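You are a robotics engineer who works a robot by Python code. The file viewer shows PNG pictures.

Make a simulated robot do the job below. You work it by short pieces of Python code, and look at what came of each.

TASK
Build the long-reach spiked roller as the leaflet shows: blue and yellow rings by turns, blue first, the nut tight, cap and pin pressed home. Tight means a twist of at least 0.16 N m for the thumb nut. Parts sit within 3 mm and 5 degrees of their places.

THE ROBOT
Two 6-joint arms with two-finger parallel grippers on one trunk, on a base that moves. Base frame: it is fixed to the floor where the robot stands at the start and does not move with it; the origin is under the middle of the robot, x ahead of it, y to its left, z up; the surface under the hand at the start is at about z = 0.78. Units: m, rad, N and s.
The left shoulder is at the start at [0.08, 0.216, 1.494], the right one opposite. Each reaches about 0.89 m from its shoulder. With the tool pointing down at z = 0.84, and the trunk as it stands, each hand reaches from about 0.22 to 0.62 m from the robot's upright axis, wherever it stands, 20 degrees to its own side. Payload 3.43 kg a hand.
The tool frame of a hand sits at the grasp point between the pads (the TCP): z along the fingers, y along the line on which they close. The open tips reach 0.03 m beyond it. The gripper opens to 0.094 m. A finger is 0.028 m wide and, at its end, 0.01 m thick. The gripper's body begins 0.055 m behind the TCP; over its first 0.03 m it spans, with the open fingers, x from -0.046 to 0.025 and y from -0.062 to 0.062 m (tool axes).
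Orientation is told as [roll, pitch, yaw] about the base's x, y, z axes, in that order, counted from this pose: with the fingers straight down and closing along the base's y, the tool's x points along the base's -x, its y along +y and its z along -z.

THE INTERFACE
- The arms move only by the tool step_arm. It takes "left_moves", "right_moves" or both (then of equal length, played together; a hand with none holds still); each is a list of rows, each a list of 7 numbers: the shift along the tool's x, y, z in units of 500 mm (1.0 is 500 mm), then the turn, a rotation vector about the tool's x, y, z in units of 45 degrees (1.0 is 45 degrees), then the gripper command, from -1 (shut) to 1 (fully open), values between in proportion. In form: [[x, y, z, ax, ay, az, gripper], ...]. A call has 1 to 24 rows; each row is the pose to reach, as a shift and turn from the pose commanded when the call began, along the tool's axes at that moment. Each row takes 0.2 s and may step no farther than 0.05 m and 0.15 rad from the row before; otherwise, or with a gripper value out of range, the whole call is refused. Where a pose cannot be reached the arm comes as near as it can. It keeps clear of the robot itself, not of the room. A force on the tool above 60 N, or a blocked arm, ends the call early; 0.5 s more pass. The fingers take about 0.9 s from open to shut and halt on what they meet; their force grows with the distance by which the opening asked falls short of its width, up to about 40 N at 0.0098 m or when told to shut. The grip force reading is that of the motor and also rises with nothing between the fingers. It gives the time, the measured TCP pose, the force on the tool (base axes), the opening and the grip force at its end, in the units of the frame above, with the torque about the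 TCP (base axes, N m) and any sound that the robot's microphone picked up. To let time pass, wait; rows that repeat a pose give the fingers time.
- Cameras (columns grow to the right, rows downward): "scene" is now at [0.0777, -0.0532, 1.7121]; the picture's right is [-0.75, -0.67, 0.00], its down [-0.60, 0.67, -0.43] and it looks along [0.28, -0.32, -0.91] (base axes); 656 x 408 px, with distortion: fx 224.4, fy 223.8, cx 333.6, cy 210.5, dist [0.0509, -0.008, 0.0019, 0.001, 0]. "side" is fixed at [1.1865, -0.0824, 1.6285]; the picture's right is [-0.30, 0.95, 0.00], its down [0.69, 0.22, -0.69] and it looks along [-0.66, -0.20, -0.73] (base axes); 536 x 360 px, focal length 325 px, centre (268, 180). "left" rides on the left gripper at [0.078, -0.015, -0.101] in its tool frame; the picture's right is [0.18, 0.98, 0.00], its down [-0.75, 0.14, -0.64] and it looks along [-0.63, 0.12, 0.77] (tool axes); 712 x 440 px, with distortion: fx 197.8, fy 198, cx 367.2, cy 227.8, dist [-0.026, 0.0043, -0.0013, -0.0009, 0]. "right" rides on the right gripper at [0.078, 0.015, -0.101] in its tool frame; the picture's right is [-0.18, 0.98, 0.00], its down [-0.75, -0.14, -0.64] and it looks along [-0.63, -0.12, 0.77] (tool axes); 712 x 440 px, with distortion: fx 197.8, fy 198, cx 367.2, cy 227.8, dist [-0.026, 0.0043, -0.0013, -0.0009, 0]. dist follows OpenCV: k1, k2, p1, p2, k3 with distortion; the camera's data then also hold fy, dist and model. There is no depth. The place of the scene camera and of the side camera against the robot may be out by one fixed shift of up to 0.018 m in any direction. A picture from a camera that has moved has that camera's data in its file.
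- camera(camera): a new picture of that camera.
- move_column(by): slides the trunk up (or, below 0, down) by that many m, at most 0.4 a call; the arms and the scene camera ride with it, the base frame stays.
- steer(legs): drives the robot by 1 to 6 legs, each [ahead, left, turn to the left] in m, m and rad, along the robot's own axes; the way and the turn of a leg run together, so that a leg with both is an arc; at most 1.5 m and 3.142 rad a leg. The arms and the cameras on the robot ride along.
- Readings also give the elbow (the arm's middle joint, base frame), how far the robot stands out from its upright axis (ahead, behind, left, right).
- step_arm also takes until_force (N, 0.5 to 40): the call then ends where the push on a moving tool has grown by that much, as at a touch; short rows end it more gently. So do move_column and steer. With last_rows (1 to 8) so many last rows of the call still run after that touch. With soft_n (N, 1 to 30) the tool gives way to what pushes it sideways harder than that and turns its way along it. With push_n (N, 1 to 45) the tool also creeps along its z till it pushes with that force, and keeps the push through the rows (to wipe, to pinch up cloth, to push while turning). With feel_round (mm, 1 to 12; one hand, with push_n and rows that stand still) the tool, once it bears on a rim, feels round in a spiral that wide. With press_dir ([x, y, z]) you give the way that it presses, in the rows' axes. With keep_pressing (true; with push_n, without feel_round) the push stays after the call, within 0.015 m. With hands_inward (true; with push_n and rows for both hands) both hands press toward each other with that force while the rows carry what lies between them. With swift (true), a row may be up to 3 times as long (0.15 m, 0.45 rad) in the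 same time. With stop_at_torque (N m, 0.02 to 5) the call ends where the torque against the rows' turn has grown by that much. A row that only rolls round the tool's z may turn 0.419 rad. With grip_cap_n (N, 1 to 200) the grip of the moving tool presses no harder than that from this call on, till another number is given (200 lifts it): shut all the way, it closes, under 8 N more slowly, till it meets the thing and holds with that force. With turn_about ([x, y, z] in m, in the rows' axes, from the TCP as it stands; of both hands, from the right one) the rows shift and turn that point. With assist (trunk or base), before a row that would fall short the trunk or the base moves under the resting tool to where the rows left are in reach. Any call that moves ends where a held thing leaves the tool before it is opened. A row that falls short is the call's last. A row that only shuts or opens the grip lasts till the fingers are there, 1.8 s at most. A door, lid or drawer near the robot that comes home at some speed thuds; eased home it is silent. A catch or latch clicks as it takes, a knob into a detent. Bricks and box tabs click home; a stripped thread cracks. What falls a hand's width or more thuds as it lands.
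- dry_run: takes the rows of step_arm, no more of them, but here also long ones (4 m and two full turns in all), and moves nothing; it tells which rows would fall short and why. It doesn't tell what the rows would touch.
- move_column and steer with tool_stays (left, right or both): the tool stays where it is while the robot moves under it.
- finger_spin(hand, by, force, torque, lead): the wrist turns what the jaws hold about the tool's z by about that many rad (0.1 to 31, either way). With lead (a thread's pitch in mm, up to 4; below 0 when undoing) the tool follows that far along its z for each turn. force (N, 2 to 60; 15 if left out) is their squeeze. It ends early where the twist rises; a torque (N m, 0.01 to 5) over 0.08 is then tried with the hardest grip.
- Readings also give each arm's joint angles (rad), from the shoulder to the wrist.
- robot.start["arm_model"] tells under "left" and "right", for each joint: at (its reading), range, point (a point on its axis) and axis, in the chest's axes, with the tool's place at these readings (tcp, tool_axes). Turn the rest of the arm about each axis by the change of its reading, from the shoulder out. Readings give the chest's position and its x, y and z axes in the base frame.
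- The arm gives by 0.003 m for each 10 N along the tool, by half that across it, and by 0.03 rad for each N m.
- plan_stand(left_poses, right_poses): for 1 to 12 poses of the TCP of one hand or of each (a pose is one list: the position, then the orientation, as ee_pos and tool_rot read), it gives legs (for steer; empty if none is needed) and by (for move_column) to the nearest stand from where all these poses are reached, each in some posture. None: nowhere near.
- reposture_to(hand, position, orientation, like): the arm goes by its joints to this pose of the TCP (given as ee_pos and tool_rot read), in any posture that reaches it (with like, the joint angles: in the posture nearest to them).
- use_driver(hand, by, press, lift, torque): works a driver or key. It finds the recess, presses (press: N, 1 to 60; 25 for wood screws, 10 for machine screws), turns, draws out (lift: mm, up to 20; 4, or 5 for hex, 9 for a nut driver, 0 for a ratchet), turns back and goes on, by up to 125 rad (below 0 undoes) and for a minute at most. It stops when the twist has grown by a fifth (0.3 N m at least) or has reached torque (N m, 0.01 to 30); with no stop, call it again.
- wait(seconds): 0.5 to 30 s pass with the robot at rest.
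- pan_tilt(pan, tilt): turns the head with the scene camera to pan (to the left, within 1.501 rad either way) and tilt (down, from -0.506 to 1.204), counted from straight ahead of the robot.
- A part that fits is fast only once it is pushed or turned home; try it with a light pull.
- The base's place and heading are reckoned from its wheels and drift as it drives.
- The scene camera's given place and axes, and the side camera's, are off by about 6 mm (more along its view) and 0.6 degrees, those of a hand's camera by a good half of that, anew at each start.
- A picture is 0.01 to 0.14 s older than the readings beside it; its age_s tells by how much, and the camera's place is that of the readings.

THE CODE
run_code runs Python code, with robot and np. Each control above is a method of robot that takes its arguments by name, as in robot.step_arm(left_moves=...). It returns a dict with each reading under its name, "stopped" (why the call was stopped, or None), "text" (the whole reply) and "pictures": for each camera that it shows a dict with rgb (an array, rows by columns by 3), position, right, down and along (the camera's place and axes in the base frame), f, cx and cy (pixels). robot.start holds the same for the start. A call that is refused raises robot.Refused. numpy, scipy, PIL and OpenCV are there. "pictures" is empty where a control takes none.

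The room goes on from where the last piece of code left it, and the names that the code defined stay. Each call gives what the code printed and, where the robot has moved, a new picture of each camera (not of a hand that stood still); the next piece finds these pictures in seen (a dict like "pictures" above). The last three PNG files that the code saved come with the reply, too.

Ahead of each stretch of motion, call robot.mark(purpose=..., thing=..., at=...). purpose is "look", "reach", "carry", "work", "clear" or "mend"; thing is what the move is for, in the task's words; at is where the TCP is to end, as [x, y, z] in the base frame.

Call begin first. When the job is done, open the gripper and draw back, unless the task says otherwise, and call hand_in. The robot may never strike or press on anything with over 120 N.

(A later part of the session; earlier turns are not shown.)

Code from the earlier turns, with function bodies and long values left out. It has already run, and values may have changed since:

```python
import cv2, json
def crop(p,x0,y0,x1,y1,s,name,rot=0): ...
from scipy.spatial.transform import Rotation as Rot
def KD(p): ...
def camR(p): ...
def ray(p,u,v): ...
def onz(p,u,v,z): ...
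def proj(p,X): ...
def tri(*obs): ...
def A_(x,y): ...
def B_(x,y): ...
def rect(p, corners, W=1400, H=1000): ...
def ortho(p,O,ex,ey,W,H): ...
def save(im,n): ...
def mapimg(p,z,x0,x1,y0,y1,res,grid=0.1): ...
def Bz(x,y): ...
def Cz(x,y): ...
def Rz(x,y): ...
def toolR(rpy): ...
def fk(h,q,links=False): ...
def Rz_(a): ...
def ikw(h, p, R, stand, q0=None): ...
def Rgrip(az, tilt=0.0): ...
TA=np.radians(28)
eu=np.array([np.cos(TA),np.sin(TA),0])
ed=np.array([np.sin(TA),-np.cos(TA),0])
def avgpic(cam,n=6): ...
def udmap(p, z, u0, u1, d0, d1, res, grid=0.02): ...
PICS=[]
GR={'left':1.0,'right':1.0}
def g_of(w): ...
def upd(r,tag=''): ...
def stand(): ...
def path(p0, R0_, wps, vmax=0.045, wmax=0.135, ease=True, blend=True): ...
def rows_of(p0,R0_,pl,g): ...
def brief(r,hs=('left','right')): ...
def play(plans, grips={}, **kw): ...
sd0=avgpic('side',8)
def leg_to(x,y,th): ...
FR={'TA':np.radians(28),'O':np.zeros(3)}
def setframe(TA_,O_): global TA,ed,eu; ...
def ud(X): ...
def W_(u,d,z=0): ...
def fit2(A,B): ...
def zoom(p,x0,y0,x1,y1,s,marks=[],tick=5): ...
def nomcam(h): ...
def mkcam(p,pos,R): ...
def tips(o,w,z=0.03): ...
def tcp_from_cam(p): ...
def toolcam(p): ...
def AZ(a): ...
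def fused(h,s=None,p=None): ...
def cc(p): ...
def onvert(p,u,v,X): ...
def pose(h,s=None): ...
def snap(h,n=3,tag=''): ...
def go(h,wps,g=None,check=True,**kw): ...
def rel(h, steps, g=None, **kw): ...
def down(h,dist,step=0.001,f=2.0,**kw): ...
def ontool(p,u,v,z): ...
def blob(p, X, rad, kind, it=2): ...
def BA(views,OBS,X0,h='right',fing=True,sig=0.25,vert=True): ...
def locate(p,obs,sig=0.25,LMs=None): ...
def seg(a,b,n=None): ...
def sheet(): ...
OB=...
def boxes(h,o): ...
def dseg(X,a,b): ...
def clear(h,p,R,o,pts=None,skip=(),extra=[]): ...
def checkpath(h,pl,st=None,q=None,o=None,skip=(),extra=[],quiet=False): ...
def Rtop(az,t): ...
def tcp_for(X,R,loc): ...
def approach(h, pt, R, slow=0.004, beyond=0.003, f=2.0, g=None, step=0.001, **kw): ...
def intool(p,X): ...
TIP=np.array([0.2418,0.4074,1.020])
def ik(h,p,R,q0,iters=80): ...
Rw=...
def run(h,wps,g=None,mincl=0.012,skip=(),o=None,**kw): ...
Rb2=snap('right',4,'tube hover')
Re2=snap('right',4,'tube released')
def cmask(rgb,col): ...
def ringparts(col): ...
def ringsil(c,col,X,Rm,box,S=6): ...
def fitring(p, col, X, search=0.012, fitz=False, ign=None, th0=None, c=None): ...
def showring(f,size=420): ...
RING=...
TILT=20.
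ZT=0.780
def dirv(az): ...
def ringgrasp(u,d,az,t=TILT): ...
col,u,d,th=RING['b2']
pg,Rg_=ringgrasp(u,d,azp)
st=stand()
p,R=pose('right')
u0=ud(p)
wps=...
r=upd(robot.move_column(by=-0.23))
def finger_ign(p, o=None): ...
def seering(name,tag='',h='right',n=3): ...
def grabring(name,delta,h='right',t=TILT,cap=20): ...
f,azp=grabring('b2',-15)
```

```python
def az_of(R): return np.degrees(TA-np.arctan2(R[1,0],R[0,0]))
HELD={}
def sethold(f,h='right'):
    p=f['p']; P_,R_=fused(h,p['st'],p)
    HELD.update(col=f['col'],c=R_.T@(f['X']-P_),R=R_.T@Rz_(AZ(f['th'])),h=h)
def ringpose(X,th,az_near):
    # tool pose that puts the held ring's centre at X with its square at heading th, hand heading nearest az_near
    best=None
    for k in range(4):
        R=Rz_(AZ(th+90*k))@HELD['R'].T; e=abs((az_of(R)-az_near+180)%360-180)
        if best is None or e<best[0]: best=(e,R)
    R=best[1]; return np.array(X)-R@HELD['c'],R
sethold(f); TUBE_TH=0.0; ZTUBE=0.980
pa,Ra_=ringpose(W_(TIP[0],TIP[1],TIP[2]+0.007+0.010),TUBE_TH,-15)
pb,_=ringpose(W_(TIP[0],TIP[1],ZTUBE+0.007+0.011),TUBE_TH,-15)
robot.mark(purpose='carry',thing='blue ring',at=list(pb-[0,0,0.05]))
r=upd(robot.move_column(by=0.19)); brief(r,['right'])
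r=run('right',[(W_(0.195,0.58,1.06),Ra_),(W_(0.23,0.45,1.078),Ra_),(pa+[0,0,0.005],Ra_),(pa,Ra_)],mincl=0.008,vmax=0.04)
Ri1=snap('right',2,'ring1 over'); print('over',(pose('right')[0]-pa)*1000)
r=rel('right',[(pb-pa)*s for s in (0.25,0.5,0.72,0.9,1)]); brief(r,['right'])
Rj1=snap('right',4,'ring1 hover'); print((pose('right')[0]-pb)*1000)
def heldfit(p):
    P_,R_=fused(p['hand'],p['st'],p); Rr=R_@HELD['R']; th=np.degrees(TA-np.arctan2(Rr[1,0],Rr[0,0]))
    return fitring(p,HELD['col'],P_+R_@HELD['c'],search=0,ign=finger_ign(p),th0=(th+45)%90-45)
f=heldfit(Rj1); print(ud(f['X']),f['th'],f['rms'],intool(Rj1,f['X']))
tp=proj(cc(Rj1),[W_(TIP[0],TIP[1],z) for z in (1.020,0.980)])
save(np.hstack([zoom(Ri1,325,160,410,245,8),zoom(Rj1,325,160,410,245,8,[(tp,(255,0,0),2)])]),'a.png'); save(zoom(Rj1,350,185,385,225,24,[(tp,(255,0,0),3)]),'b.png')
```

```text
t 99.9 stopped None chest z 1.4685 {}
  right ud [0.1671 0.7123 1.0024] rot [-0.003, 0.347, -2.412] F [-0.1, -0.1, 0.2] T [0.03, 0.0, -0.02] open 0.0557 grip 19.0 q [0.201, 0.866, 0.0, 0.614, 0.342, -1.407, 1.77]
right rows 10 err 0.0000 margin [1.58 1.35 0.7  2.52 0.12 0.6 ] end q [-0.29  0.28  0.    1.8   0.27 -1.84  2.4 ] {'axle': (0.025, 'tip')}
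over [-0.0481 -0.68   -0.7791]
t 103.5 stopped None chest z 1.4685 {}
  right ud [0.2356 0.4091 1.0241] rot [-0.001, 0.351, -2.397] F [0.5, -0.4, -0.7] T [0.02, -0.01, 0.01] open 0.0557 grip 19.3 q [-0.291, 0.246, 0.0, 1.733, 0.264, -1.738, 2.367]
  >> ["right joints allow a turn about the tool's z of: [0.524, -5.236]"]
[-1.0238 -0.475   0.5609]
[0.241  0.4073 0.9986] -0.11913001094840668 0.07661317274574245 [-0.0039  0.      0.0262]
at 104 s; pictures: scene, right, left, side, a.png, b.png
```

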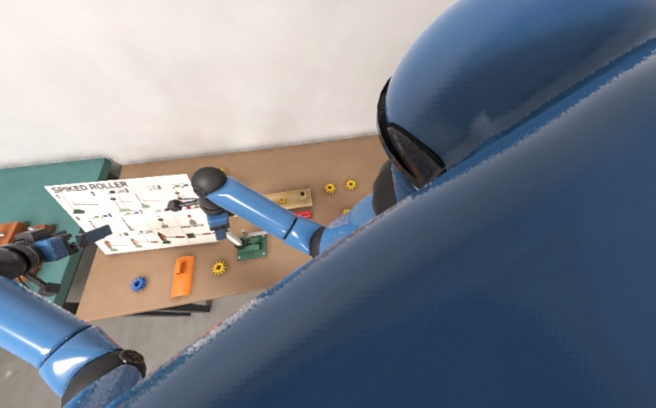

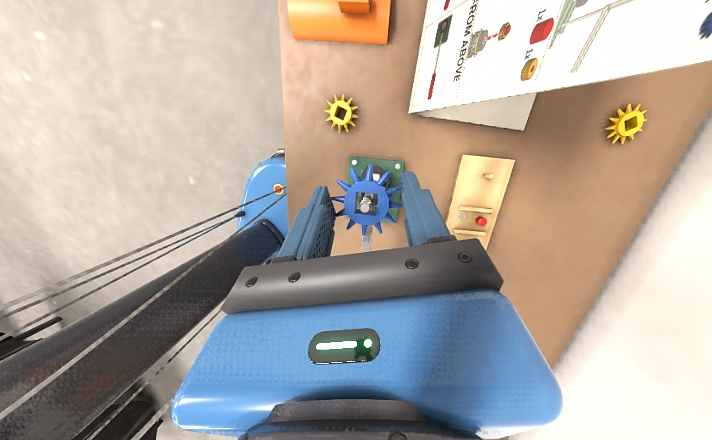

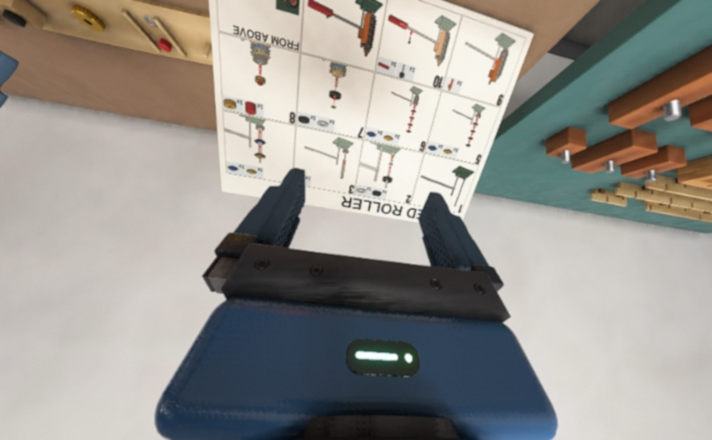

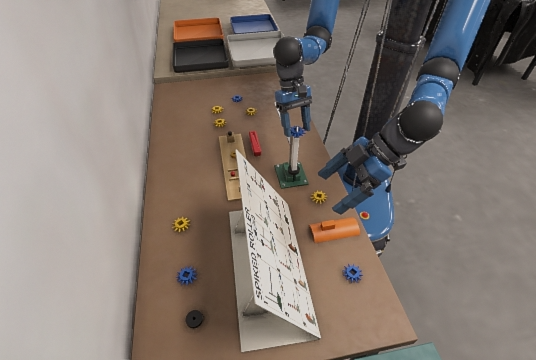

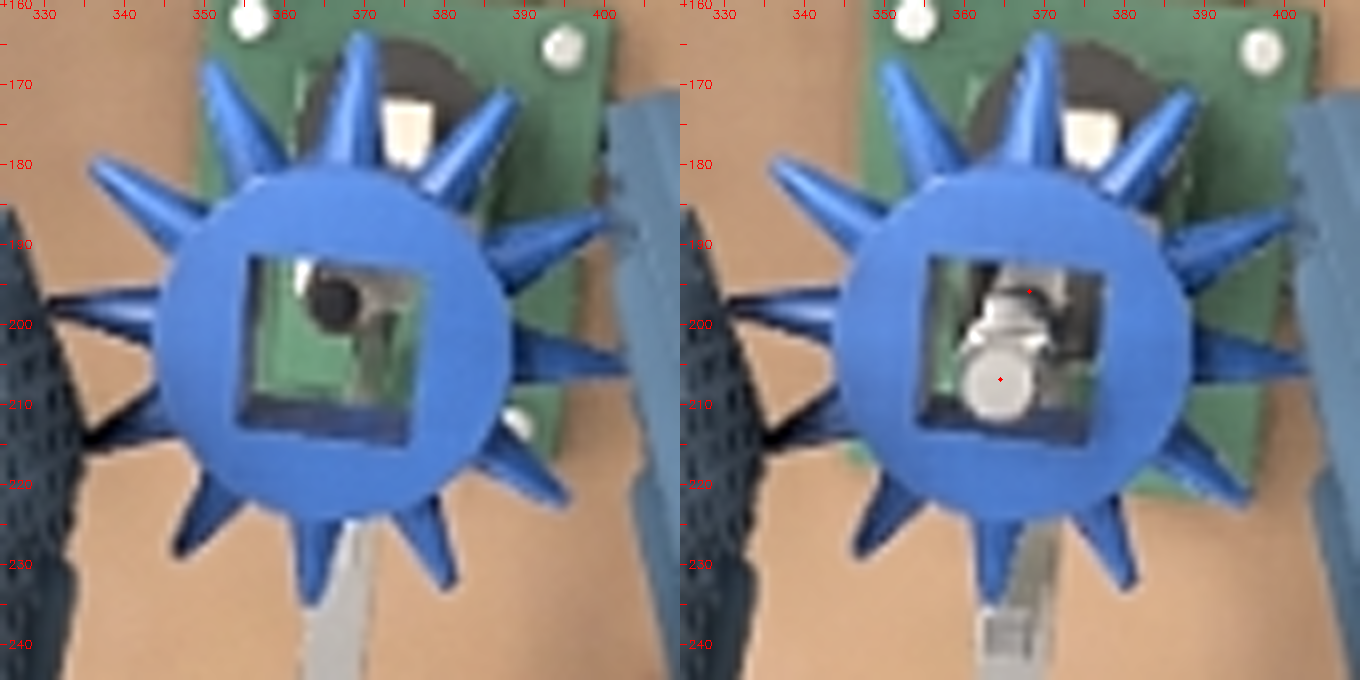

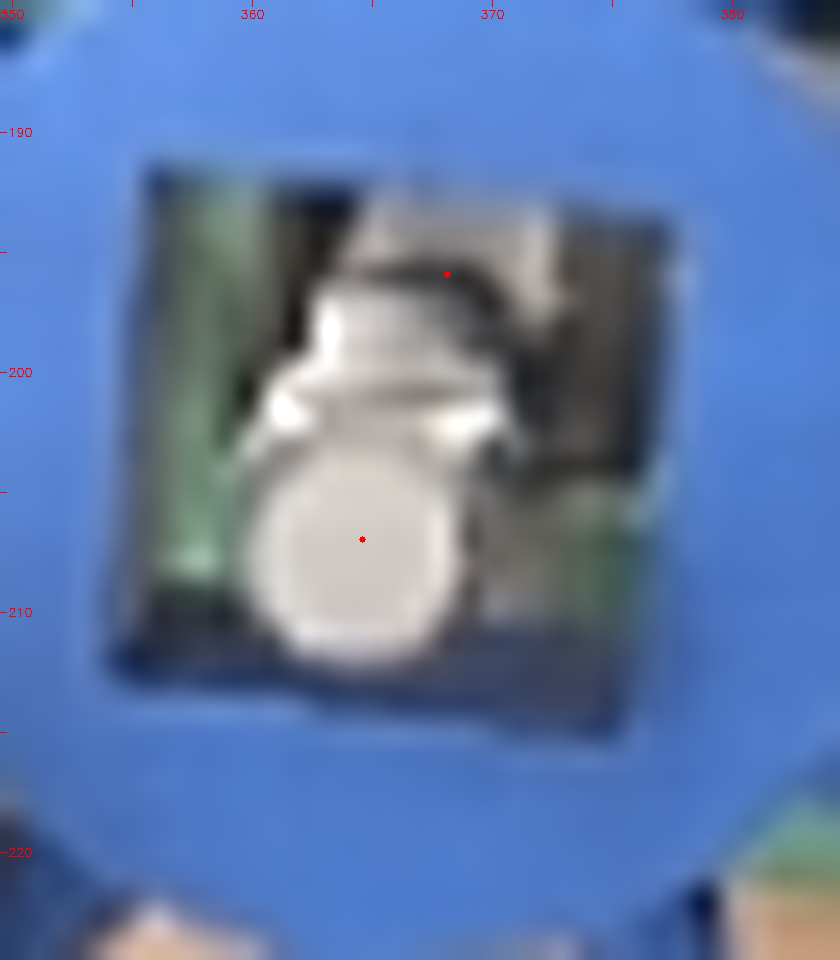

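```python
def findtip(p,rad=0.00315,z=None,rng=0.003):
    c=cc(p); X=W_(*TIP); 
    if z is not None: X[2]=z
    res=0.0001; n=2*int((rng+rad+0.002)/res)+1
    im=ortho(c,X-np.array([n//2*res,n//2*res,0]),[res,0,0],[0,res,0],n,n).astype(np.float32)
    g=np.sqrt(im); gx=cv2.Sobel(cv2.GaussianBlur(g,(0,0),2),cv2.CV_32F,1,0); gy=cv2.Sobel(cv2.GaussianBlur(g,(0,0),2),cv2.CV_32F,0,1)
    a=np.linspace(0,2*np.pi,48,endpoint=False); best=(-1e9,)
    k=int(rng/res); dy,dx=np.mgrid[-k:k+1,-k:k+1]
    for r_ in (rad-0.0002,rad,rad+0.0002):
        xs=np.round(n//2+dx[...,None]+r_/res*np.cos(a)).astype(int); ys=np.round(n//2+dy[...,None]+r_/res*np.sin(a)).astype(int)
        rg=(gx[ys,xs]*np.cos(a)[:,None]+gy[ys,xs]*np.sin(a)[:,None]).mean(-1)
        for sg in (1,-1):
            s=np.tanh(sg*rg/1.5).mean(-1); i=np.unravel_index(s.argmax(),s.shape)
            if s[i]>best[0]: best=(s[i],dx[i]*res,dy[i]*res,r_)
    return X+np.array([best[1],best[2],0]),best[0]
for p in (Ri1,Rj1,Re2,Rw): X,s=findtip(p); print(p['tag'],ud(X),round(float(s),2),proj(cc(p),X))
X,s=findtip(Rj1); sh_=X-f['X']; sh_[2]=0; print('offset',ud(sh_+FR['O'])*1000)
zs=[0.004,0.007,0.009]+[0.009+0.001*(i+1) for i in range(6)]+[0.017,0.019,0.022]
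r=rel('right',[list(sh_+[0,0,-z]) for z in zs],until_force=3,soft_n=1.5); brief(r,['right'])
Rk1=snap('right',4,'ring1 probe'); f=heldfit(Rk1); X,s=findtip(Rk1); print(ud(f['X']),f['th'],ud(X),s)
save(zoom(Rk1,345,180,390,230,20,[(proj(cc(Rk1),X),(255,0,0),3)]),'a.png')
```

```text
ring1 over [0.2414 0.4066 1.02  ] 0.91 [[366.245  197.6603]]
ring1 hover [0.2412 0.4073 1.02  ] 0.91 [[364.3688 207.8556]]
tube released [0.2417 0.4069 1.02  ] 0.95 [[357.3103 216.7694]]
k1 released [0.2414 0.407  1.02  ] 0.95 [[319.7428 243.6152]]
offset [ 0.225  -0.0118  0.    ]
t 106.3 stopped None chest z 1.4685 {}
  right ud [0.2367 0.4096 1.003 ] rot [-0.003, 0.348, -2.396] F [1.1, 0.2, 0.0] T [0.02, 0.06, -0.02] open 0.0557 grip 18.9 q [-0.293, 0.232, 0.0, 1.682, 0.262, -1.676, 2.351]
  >> ["right joints allow a turn about the tool's z of: [0.524, -5.236]"]
[0.2414 0.4075 0.9772] -0.1732395748833625 [0.2407 0.4076 1.02  ] 0.6746898089824689
at 106 s; pictures: scene, right, side, a.png
```

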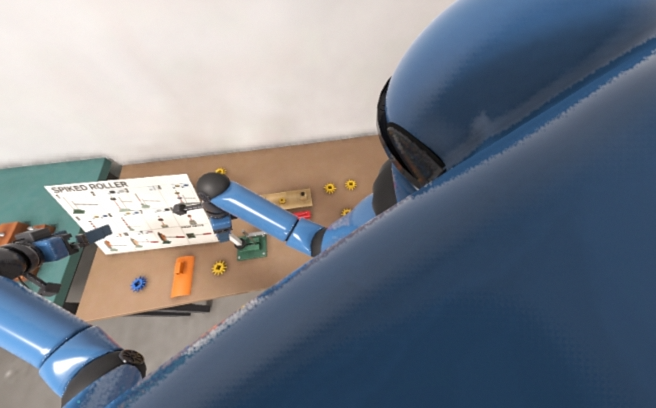

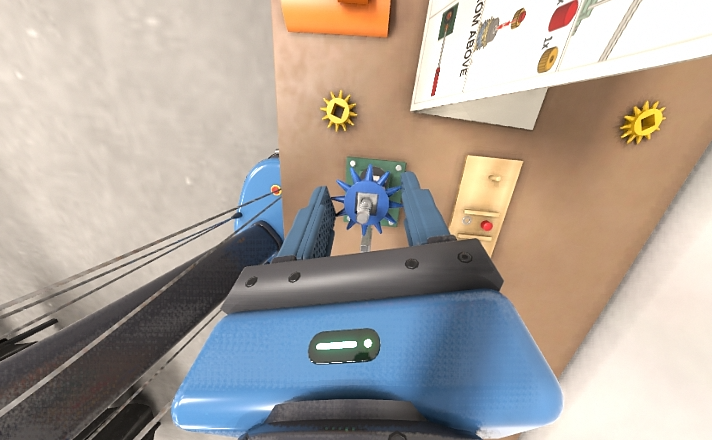

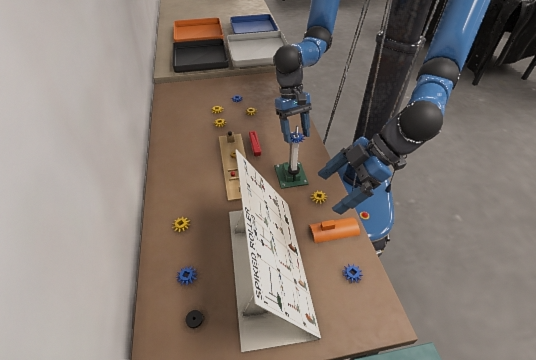

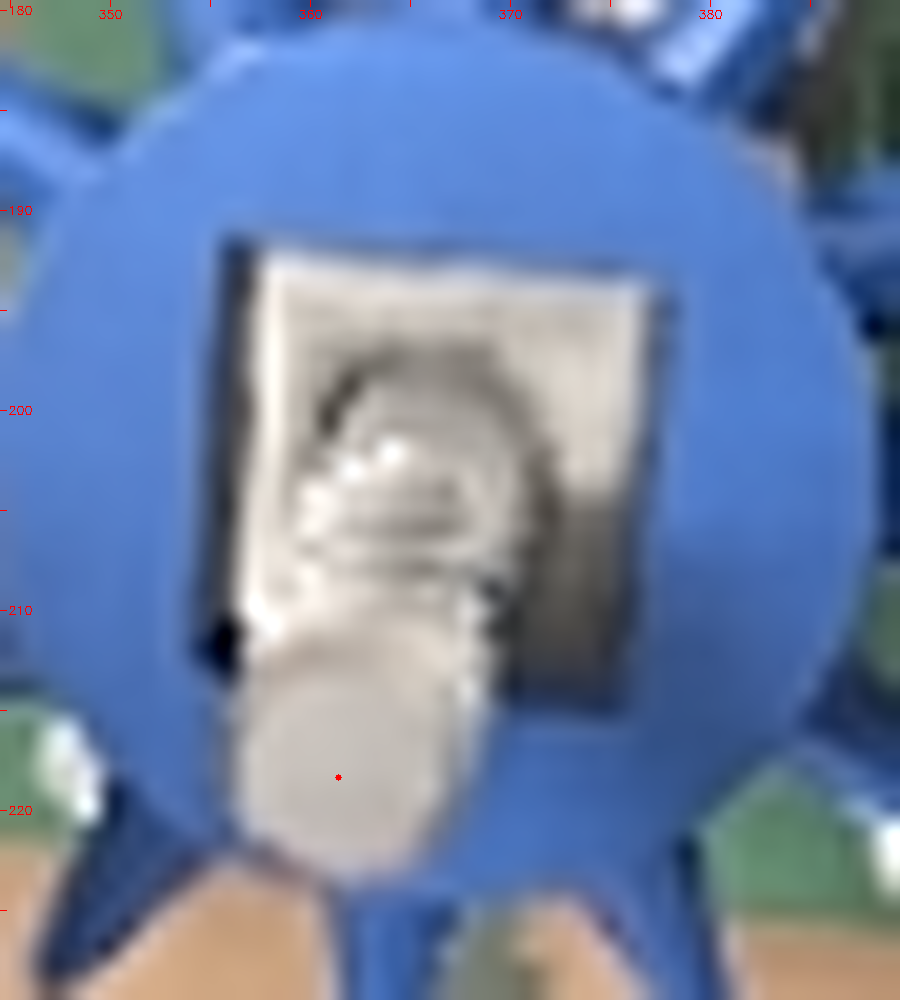

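```python
def lower_release(zc,name,h='right',op=0.078):
    P_,R_=pose(h); dz=(P_+R_@HELD['c'])[2]-zc; n=max(1,int(np.ceil(dz/0.005)))
    if dz>0.0005:
        r=rel(h,[[0,0,-dz*(i+1)/n] for i in range(n)],until_force=6,soft_n=1.5); P_,R_=pose(h)
        print('lowered to',ud(P_+R_@HELD['c']),r['stopped'],r[h+'_wrist_force'])
    robot.mark(purpose='clear',thing=name,at=list(P_+[0,0,0.09]))
    r=rel(h,[[0,0,0]],g=g_of(op)); print('released',r.get('heard'),r[h+'_opening'])
    return snap(h,3,name+' released')
Rl1=lower_release(0.944,'blue ring')
f=fitring(Rl1,'b',W_(TIP[0],TIP[1],0.847),search=0,fitz=True,ign=finger_ign(Rl1),th0=0.0); print(ud(f['X']),f['th'],f['rms'])
d2=avgpic('side',4); save(np.hstack([showring(f,640),zoom(d2,275,105,320,185,8)]),'a.png')
```

```text
lowered to [0.2415 0.407  0.9434] None [0.6, -0.3, -0.4]
released thud 0.0777
[0.2418 0.407  0.8435] -0.21745664195231335 0.1767840756589641
at 109 s; pictures: scene, right, side, a.png
```

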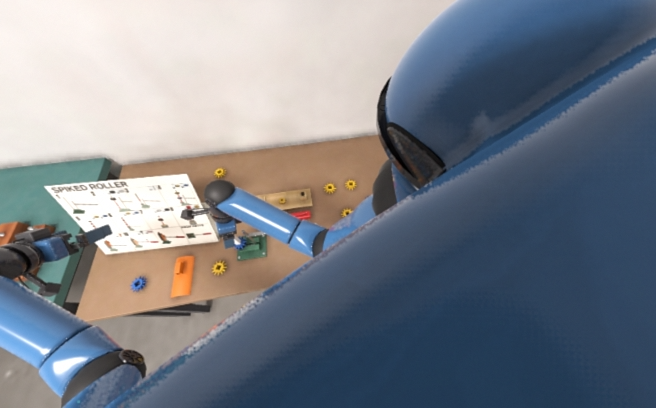

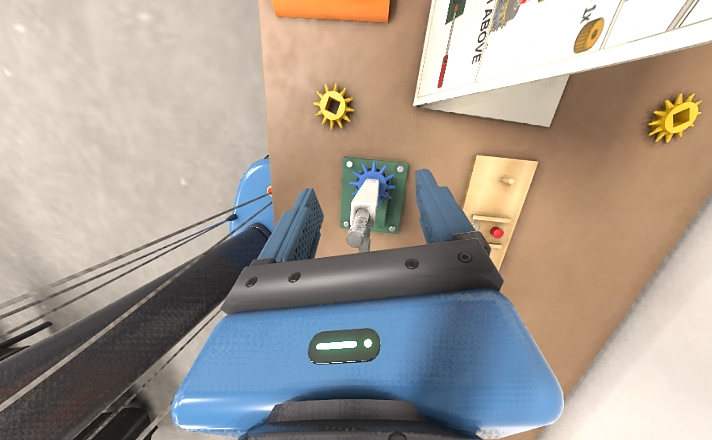

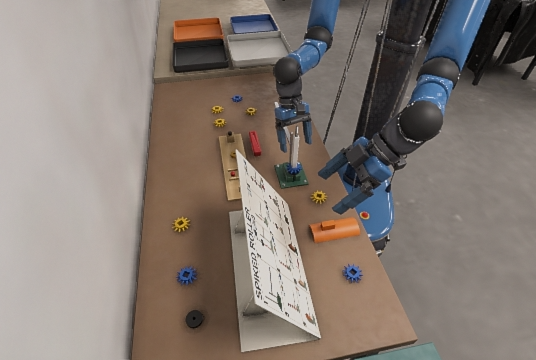

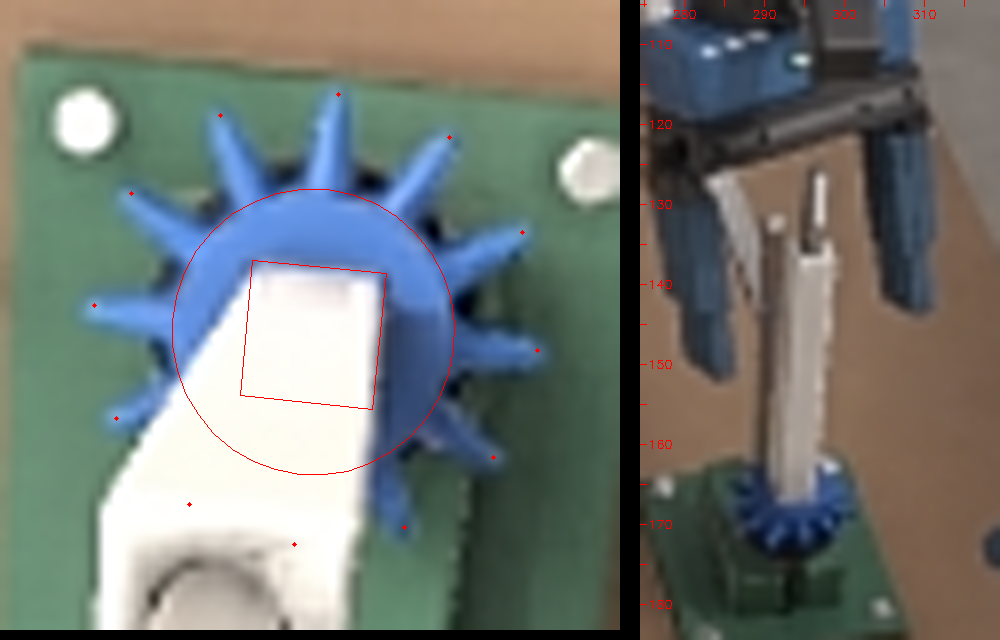

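```python
rough={'b4':('b',-0.212,0.328),'y3':('y',-0.199,0.487),'b5':('b',-0.31,0.535),'y4':('y',-0.242,0.633)}
def visible(p,X):
    c=cc(p); cz=(X-c['position'])@camR(c)[:,2]
    if cz<0.1: return False
    u,v=proj(c,X)[0]; d=(X-c['position'])@camR(c); 
    if np.hypot(d[0],d[1])/d[2]>2.2: return False
    if not(18<u<694 and 18<v<422): return False
    return not(v>165 and 150<u<590)
def survey(names,pics):
    ims=[]
    for nm in names:
        col,u,d=(RING.get(nm) or rough[nm])[:3]
        for p in pics:
            if p['hand']=='right' and 'frame' in p and visible(p,W_(u,d,0.787)):
                try: f=fitring(p,col,W_(u,d,0.787))
                except Exception as e: continue
                print(nm,p['tag'],ud(f['X']),round(f['th'],1),f['sc'],round(f['rms'],3),f['box'][2]-f['box'][0]); ims.append(showring(f,240))
    if ims:
        while len(ims)%5: ims.append(ims[0]*0)
        save(np.vstack([np.hstack(ims[i:i+5]) for i in range(0,min(len(ims),20),5)]),'a.png')
survey(rough,PICS[-16:])
sc2=avgpic('scene',6); save(udmap(sc2,0.79,-0.4,0.1,0.25,0.7,0.0006,0.05),'b.png')
```

```text
b4 b2 low [-0.2041  0.3374  0.787 ] 43.1 [110.1 101.9 110.1] 0.162 48
b4 b2 grip [-0.2023  0.3378  0.787 ] 42.8 [108.2  99.3 107.7] 0.173 52
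at 109 s; pictures: a.png, b.png
```

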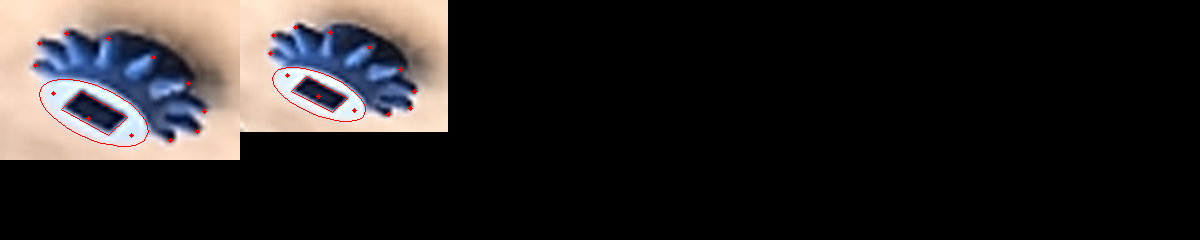

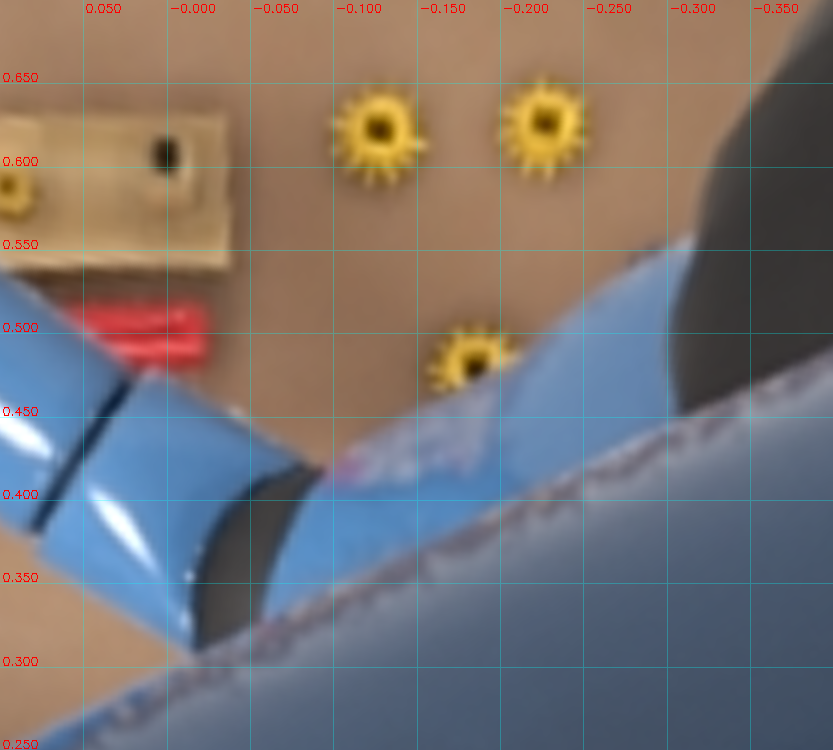

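```python
def leave_wps(h='right'):
    p,R=pose(h); b=-dirv(az_of(R))
    w1=p+0.004*b; w1[2]=max(p[2]+0.02,1.02); w2=p+0.02*b; w2[2]=1.066
    return [(w1,R),(w2,R)]
def slerp(Ra,Rb,s): return Ra@Rot.from_rotvec(s*Rot.from_matrix(Ra.T@Rb).as_rotvec()).as_matrix()
CN={'b':'blue ring','y':'yellow ring'}
def goto_ring(name,azp,H,h='right',mid=None,**kw):
    col,u,d=(RING.get(name) or rough[name])[:3]; pg,Rg_=ringgrasp(u,d,azp)
    w=leave_wps(h); p2,R=w[-1]; hv=pg+[0,0,H]
    m1=p2+0.35*(hv-p2); m1[2]=1.045; m2=p2+0.85*(hv-p2); m2[2]=max(hv[2]+0.04,0.92)
    if mid is not None: m1[:2]=W_(*mid[0])[:2]; m2[:2]=W_(*mid[1])[:2]
    robot.mark(purpose='reach',thing=CN[col],at=list(pg))
    r=run(h,w+[(m1,slerp(R,Rg_,0.35)),(m2,slerp(R,Rg_,0.85)),(hv,Rg_)],mincl=0.008,**kw); return r
r=goto_ring('y5',-1.1,0.024); brief(r,['right'])
f0=seering('y5',' low')
f,azp=grabring('y5',0); sethold(f)
save(np.hstack([showring(f0,500),showring(f,500)]),'b.png')
```

```text
right rows 15 err 0.0000 margin [1.13 1.26 0.61 2.51 0.09 0.63] end q [ 0.74  0.3   0.    1.06  0.35 -1.4   1.43] {'axle': (0.017, 'body'), 'tube': (0.027, 'tip')}
t 112.4 stopped None chest z 1.4685 {}
  right ud [-0.1416  0.6322  0.8397] rot [-0.004, 0.348, -2.641] F [-0.6, -0.6, 0.6] T [-0.01, 0.05, 0.01] open 0.0777 grip 0.0 q [0.744, 0.297, 0.0, 1.07, 0.353, -1.407, 1.435]
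  >> ["right joints allow a turn about the tool's z of: [1.571, -4.363]"]
y5 [-0.1373  0.6319  0.787 ] -1.63 0.109 tcp [-0.142   0.632   0.8393]
down: stopped stopped in row 6 (right hand): the force on the tool changed by as much as was asked; the commanded pose now lies on the row's line, as far along as the tool got err [-0.   2.7 -0.8] F [0.0, 0.5, 0.1]
t 116.1 stopped None chest z 1.4685 {}
  right ud [-0.1411  0.6297  0.812 ] rot [0.002, 0.351, -2.634] F [0.3, 0.0, 1.6] T [0.0, 0.02, -0.02] open 0.0555 grip 19.2 q [0.742, 0.328, 0.0, 0.937, 0.363, -1.307, 1.391]
  >> ["right joints allow a turn about the tool's z of: [1.571, -4.363]"]
gripped [-0.1372  0.6301  0.787 ] -1.54 0.095 in tool [-0.005   0.      0.0258]
at 116 s; pictures: scene, right, side, b.png
```

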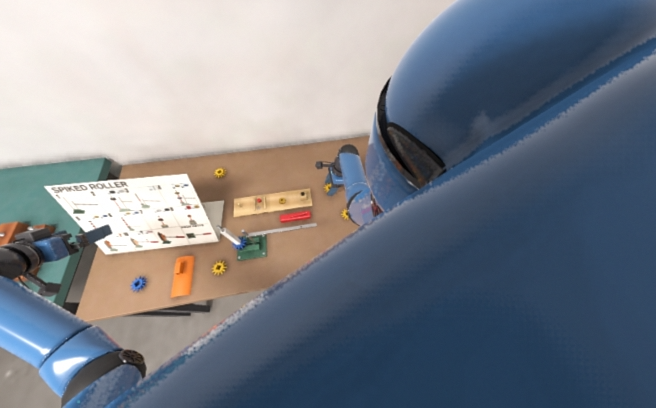

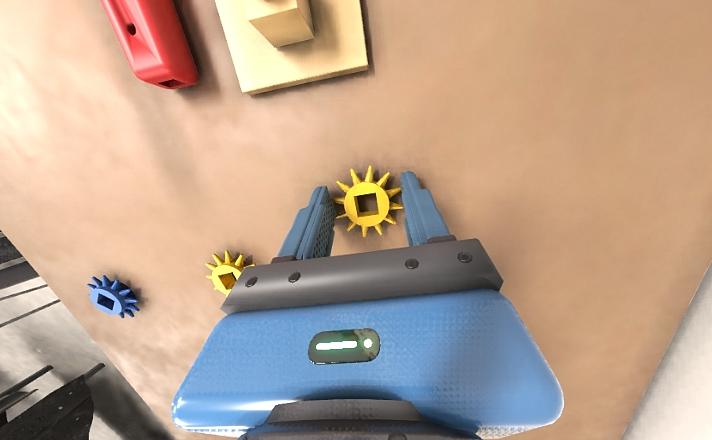

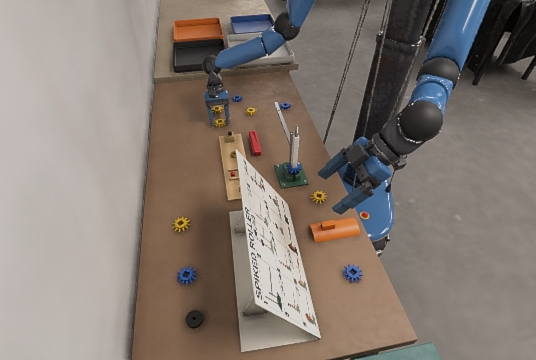

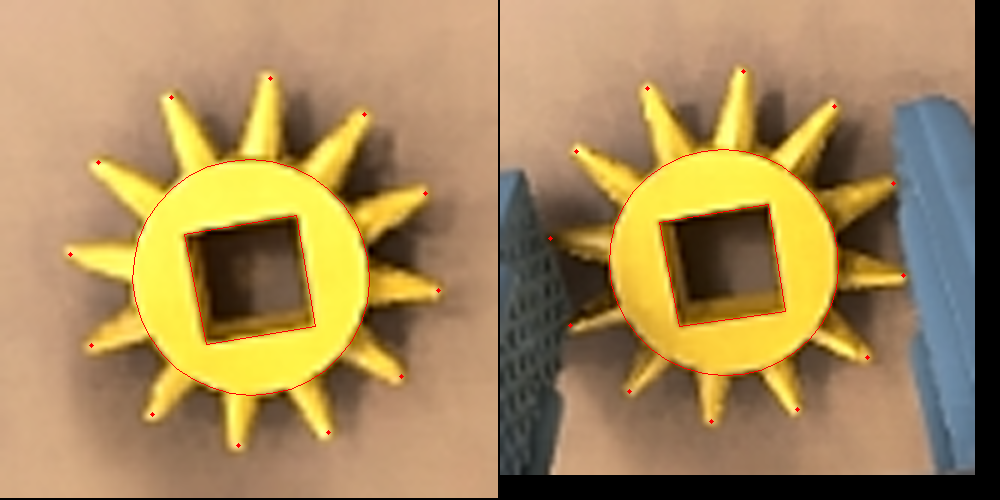

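```python
TIP=np.array([0.2415,0.4072,1.020]); NR=[1]
def carry_ring(az_near,h='right',mid=None,first=0.05,**kw):
    pa,Ra_=ringpose(W_(TIP[0],TIP[1],TIP[2]+0.007+0.010),TUBE_TH,az_near)
    pb,_=ringpose(W_(TIP[0],TIP[1],ZTUBE+0.007+0.011),TUBE_TH,az_near)
    robot.mark(purpose='carry',thing=CN[HELD['col']],at=list(pb-[0,0,0.04]))
    p,R=pose(h); w=[]
    if first: w.append((p+[0,0,first]+0.02*(pa-p)*[1,1,0],R))
    m1=p+0.3*(pa-p); m1[2]=max(0.985,p[2]+0.02); m2=p+0.84*(pa-p); m2[2]=1.075
    if mid is not None: m1[:2]=W_(*mid[0])[:2]; m2[:2]=W_(*mid[1])[:2]
    r=run(h,w+[(m1,slerp(R,Ra_,0.35)),(m2,slerp(R,Ra_,0.93)),(pa+[0,0,0.005],Ra_),(pa,Ra_)],mincl=0.008,vmax=0.043,**kw)
    p=snap(h,2,'over'); f=heldfit(p); X,s=findtip(p,rng=0.005); off=(X-f['X'])*[1,1,0]
    print('over: offset',(ud(off+FR['O'])*1000).round(1),'score %.2f'%s,'ring th %.1f rms %.3f'%(f['th'],f['rms']),'shift in hand',((intool(p,f['X'])-HELD['c'])*1000).round(1))
    assert s>0.55 and np.linalg.norm(off)<0.0045 and f['rms']<0.2
    sh=off*(0.6 if np.linalg.norm(off)>0.0015 else 0)
    r=rel(h,[sh+(pb-pa)*s for s in (0.25,0.5,0.72,0.9,1)]); assert np.linalg.norm(r[h+'_wrist_force'])<2.5
def thread_ring(h='right'):
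    p=snap(h,3,'hover'); f=heldfit(p); X,s=findtip(p); off=(X-f['X'])*[1,1,0]; dth=f['th']-TUBE_TH
    print('hover: offset',(ud(off+FR['O'])*1000).round(2),'score %.2f'%s,'ring th %.2f'%f['th'],'z %.4f'%f['X'][2])
    im=zoom(p,340,175,395,230,9,[(proj(cc(p),X),(255,0,0),2)]) if h=='right' else zoom(p,337,175,392,230,9,[(proj(cc(p),X),(255,0,0),2)])
    assert s>0.55 and np.linalg.norm(off)<0.003
    gap=f['X'][2]-0.007-ZTUBE; a=np.radians(dth) if abs(dth)>0.4 else 0
    P_,R_=pose(h); arm=P_-f['X']; off=off+(Rz_(a)@arm-arm)
    zs=[gap*0.35,gap*0.6,gap-0.0025]+[gap-0.0025+0.001*(i+1) for i in range(6)]+[gap+0.006,gap+0.009]
    r=rel(h,[list(off+[0,0,-z])+[0,0,a] for z in zs],until_force=3,soft_n=1.5)
    P_,R_=pose(h); z=(P_+R_@HELD['c'])[2]; print('probe:',r['stopped'],'ring z %.4f'%z,r[h+'_wrist_force'],r[h+'_torque'])
    return z<ZTUBE+0.007-0.004,im
def seat_z(): return 0.8405+0.014*NR[0]+0.007
def finish_ring(h='right'):
    zs=seat_z(); col=HELD['col']
    p=lower_release(max(0.944,zs+0.0008),CN[col],h); NR[0]+=1
    c=cc(p); ign=finger_ign(p); m=np.zeros(ign.shape,np.uint8)
    sq=np.array([W_(TIP[0]+a,TIP[1]+b,z) for a in (-.009,.009) for b in (-.009,.009) for z in (zs+0.007,0.981)])
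    cv2.fillConvexPoly(m,cv2.convexHull(np.round(proj(c,sq)).astype(np.int32)),1)
    sq=np.array([W_(TIP[0]+a,TIP[1]+b,z) for a in (-.005,.005) for b in (-.005,.005) for z in (0.98,1.021)])
    cv2.fillConvexPoly(m,cv2.convexHull(np.round(proj(c,sq)).astype(np.int32)),1)
    f=fitring(p,col,W_(TIP[0],TIP[1],zs),search=0,fitz=False,ign=np.maximum(ign,m),th0=TUBE_TH); print('seated',NR[0],ud(f['X']),'th %.2f'%f['th'],'rms %.3f'%f['rms'])
    d2=avgpic('side',4); return f,np.hstack([showring(f,495),cv2.resize(zoom(d2,275,115,315,180,8),(305,495))])
carry_ring(0)
ok,im=thread_ring()
if ok:
    f,im2=finish_ring(); im=np.hstack([im,im2])
save(im,'a.png')
```

```text
right rows 15 err 0.0000 margin [1.13 1.24 0.56 2.5  0.1  0.34] end q [-0.33  0.25  0.    1.85  0.18 -1.79  2.66] {'axle': (0.026, 'tip')}
over: offset [0.2 0.5 0. ] score 0.77 ring th 0.1 rms 0.109 shift in hand [ 0.1 -0.   0. ]
hover: offset [1.01 0.66 0.  ] score 0.90 ring th 0.23 z 0.9973
probe: None ring z 0.9782 [0.6, -0.9, -0.3] [0.0, -0.01, 0.03]
lowered to [0.2411 0.407  0.9441] None [0.7, 0.0, -0.3]
released None 0.0775
seated 2 [0.242  0.4077 0.8615] th -0.23 rms 0.124
at 126 s; pictures: scene, right, side, a.png
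```

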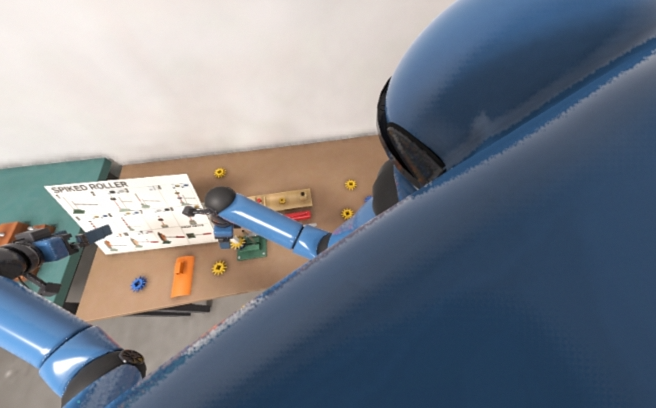

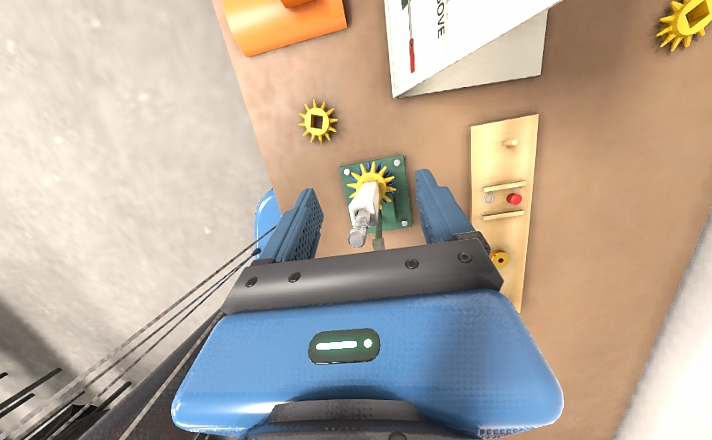

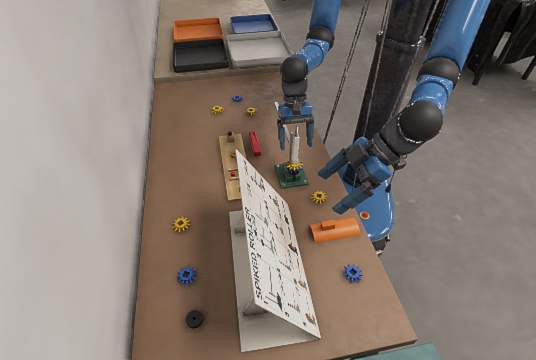

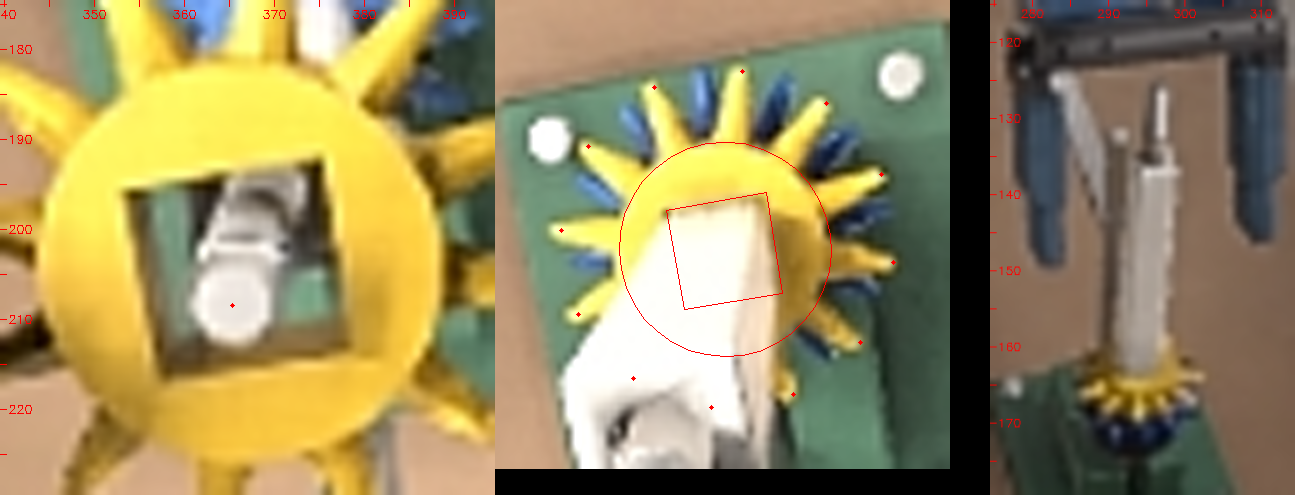

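```python
survey(['b4','y3'],PICS[-6:])
def ringgrasp(u,d,az,t=TILT):
    R=Rtop(az,t); tr=np.radians(t); fwd=0.5*0.0057*(1/np.tan(tr)-np.tan(tr))+0.0003
    return tcp_for(W_(u,d,ZT+0.0013)-fwd*dirv(az),R,[-0.0134,0,0.03]),R
RING['b4']=('b',-0.207,0.335,43.)
goto_ring('b4',28,0.035,mid=((0.08,0.45),(-0.165,0.39)),dry=True);
```

```text
b4 y5 low [-0.2059  0.3362  0.787 ] 43.0 [94.7 80.4 93.2] 0.103 61
b4 y5 grip [-0.2053  0.338   0.787 ] 42.8 [97.6 84.3 98.1] 0.128 70
right rows 16 err 0.0000 margin [0.53 0.58 0.33 2.51 0.17 0.35] end q [ 1.34 -0.57  0.    1.93  0.35 -1.43  1.35] {'axle': (0.017, 'body'), 'bar': (0.029, 'tip'), 'tube': (0.027, 'tip')}
at 126 s; pictures: a.png
```

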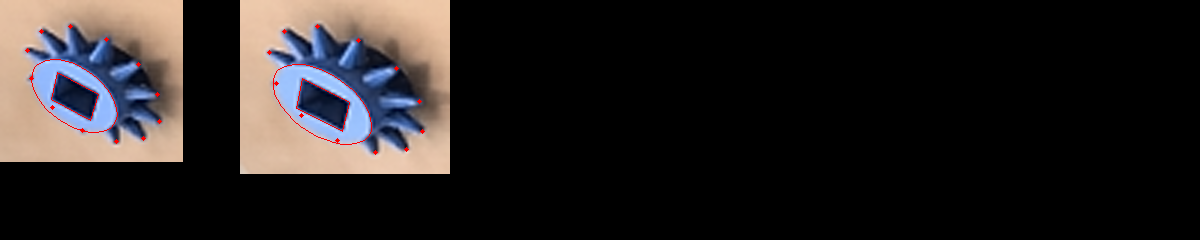

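```python
RING['b4']=('b',-0.206,0.336,43.)
def dry(h,pl):
    p,R=pose(h); rows=rows_of(p,R,pl,GR[h]); 
    if len(rows)>24: rows=[rows[int(i)] for i in np.linspace(0,len(rows)-1,24).round()]
    return robot.dry_run(**{h+'_moves':rows})['text']
for az in (28,-2,-62):
    pl=goto_ring('b4',az,0.03,mid=((0.08,0.45),(-0.165,0.39)),dry=True)
    print(az,dry('right',pl+[(pl[-1][0]-[0,0,0.03],pl[-1][1])]))
```

```text
right rows 16 err 0.0000 margin [0.54 0.59 0.33 2.51 0.17 0.35] end q [ 1.33 -0.56  0.    1.91  0.35 -1.41  1.36] {'axle': (0.017, 'body'), 'bar': (0.03, 'tip'), 'tube': (0.027, 'tip')}
28 right hand would fall short: row 11, 12, 13, 14, 15, 16, 17 (row 11: the arm would meet the robot's body; short by 0.046 m and 0.035 rad; another posture of the arm reaches the last pose; with assist the robot looks for a place from which the rows are in reach)
right rows 16 err 0.0000 margin [0.63 0.68 0.37 2.5  0.13 0.35] end q [ 1.24 -0.47  0.    1.86  0.29 -1.59  0.97] {'axle': (0.017, 'body'), 'bar': (0.04, 'tip'), 'tube': (0.027, 'tip')}
-2 right hand would fall short: row 11, 12, 13, 14, 15, 16, 17 (row 11: the arm would meet the robot's body; short by 0.032 m and 0.0 rad; no clear posture reaches the last pose from here; it does with the base 0.1 m ahead and 0.0 to the left; it does with the tool turned by [0.122, -0.227, 0.0] rad about the base axes; with assist the robot looks for a place from which the rows are in reach)
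right rows 16 err 0.0118 margin [0.94 0.8  0.48 2.47 0.   0.35] end q [ 0.93 -0.35  0.    1.79  0.09 -1.77  0.26] {'axle': (0.017, 'body'), 'bar': (0.014, 'tip'), 'tube': (0.027, 'tip')}
Traceback (most recent call last):
  File "code63", line 8, in <module>
    pl=goto_ring('b4',az,0.03,mid=((0.08,0.45),(-0.165,0.39)),dry=True)
  File "code60", line 14, in goto_ring
    r=run(h,w+[(m1,slerp(R,Rg_,0.35)),(m2,slerp(R,Rg_,0.85)),(hv,Rg_)],mincl=0.008,**kw); return r
  File "code47", line 15, in run
    assert em<0.002 and min(v[0] for v in cl.values())>=mincl,'path not ok'
           ^^^^^^^^^^^^^^^^^^^^^^^^^^^^^^^^^^^^^^^^^^^^^^^^^^
AssertionError: path not ok
at 126 s; pictures: scene, side
```

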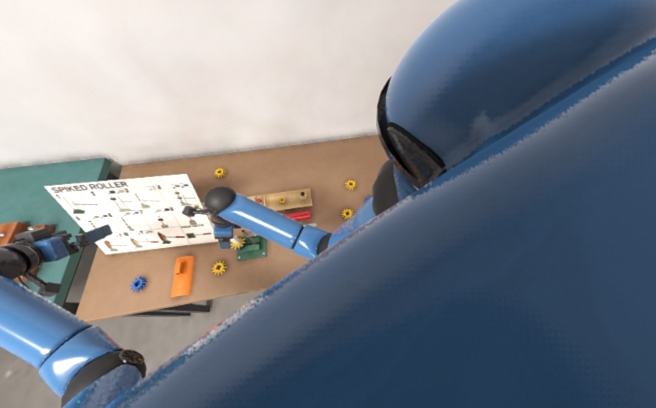

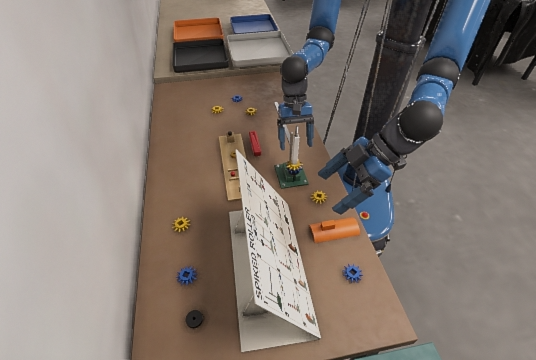

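```python
def trypath(h,wps,**pk):
    pl=path(*pose(h),wps,**pk); o=checkpath(h,pl); print('   ',dry(h,pl)); return pl,o
for az in (-62,-92,-32):
    pg,Rg_=ringgrasp(-0.206,0.336,az); w=leave_wps()
    pl,o=trypath('right',w+[(W_(0.10,0.46,1.03),Rtop(-3,20)),(W_(-0.06,0.47,0.975),Rtop(az*0.4,20)),(W_(-0.18,0.39,0.88),Rtop(az*0.85,20)),(pg+[0,0,0.03],Rg_),(pg,Rg_)])
    print([x[0][:2].round(2).tolist() for x in o[-9:]])
```

```text
right rows 17 err 0.0000 dq 0.23 margin [0.94 0.81 0.56 2.49 0.06 0.36] end q [ 0.93 -0.33  0.    1.67  0.09 -1.68  0.25] 
   near: {'axle': (0.029, 'body'), 'bar': (0.027, 'tip'), 'tube': (0.027, 'tip')}
    right hand would fall short: row 14, 15, 16, 17 (row 14: the arm would meet the robot's body; short by 0.032 m and 0.087 rad; no clear posture reaches the last pose from here; it does with the base 0.0 m ahead and 0.1 to the left; it does with the tool turned by [0.192, 0.175, 0.07] rad about the base axes; with assist the robot looks for a place from which the rows are in reach)
[[0.4, -0.05], [0.5, -0.1], [0.58, -0.15], [0.67, -0.2], [0.75, -0.23], [0.84, -0.27], [0.92, -0.34], [0.93, -0.34], [0.93, -0.33]]
right rows 19 err 0.0035 dq 0.24 margin [1.11 0.82 0.56 2.49 0.   0.36] end q [ 0.75 -0.32  0.    1.66 -0.03 -1.69 -0.09] 
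   near: {'axle': (0.029, 'body'), 'bar': (0.016, 'finger'), 'tube': (0.027, 'tip')}
    right hand would fall short: row 17, 18, 19 (row 17: the arm would meet the robot's body; short by 0.047 m and 0.14 rad; no clear posture reaches the last pose from here; it does with the base 0.0 m ahead and 0.1 to the left; it does with the tool turned by [-0.122, 0.209, 0.087] rad about the base axes; with assist the robot looks for a place from which the rows are in reach)
[[0.51, -0.08], [0.56, -0.11], [0.6, -0.15], [0.64, -0.18], [0.68, -0.21], [0.72, -0.25], [0.76, -0.33], [0.75, -0.33], [0.75, -0.32]]
right rows 17 err 0.0000 dq 0.20 margin [0.77 0.77 0.55 2.5  0.14 0.36] end q [ 1.1  -0.37  0.    1.7   0.2  -1.62  0.59] 
   near: {'axle': (0.029, 'body'), 'bar': (0.018, 'tip'), 'tube': (0.027, 'tip')}
    right hand would fall short: row 13, 14, 15, 16, 17 (row 13: the arm would meet the robot's body; short by 0.041 m and 0.052 rad; no clear posture reaches the last pose from here; it does with the base 0.071 m ahead and 0.071 to the left; it does with the tool turned by [0.07, -0.244, -0.07] rad about the base axes; with assist the robot looks for a place from which the rows are in reach)
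[[0.4, -0.08], [0.51, -0.14], [0.61, -0.2], [0.71, -0.25], [0.82, -0.29], [0.94, -0.33], [1.06, -0.38], [1.1, -0.38], [1.1, -0.37]]
at 126 s; pictures: scene, side
```

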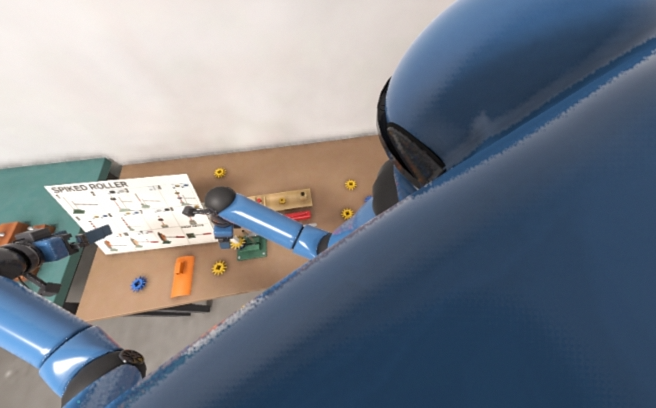

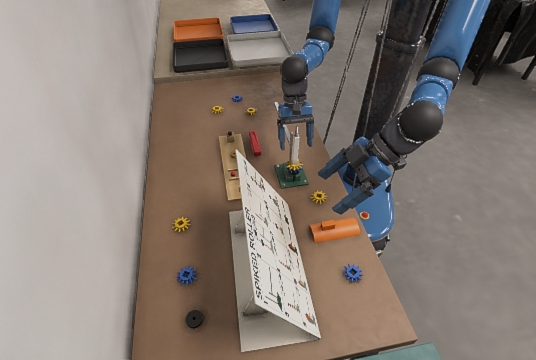

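```python
d3=avgpic('side',6)
save(np.hstack([zoom(d3,305,0,445,270,4,tick=10),zoom(sd0,305,0,445,270,4,tick=10)]),'a.png')
save(zoom(Rl1,0,130,310,440,4,tick=10),'b.png')
save(zoom(Rb2,0,180,340,440,4,tick=10),'c.png')
```

```text
at 126 s; pictures: a.png, b.png, c.png
```

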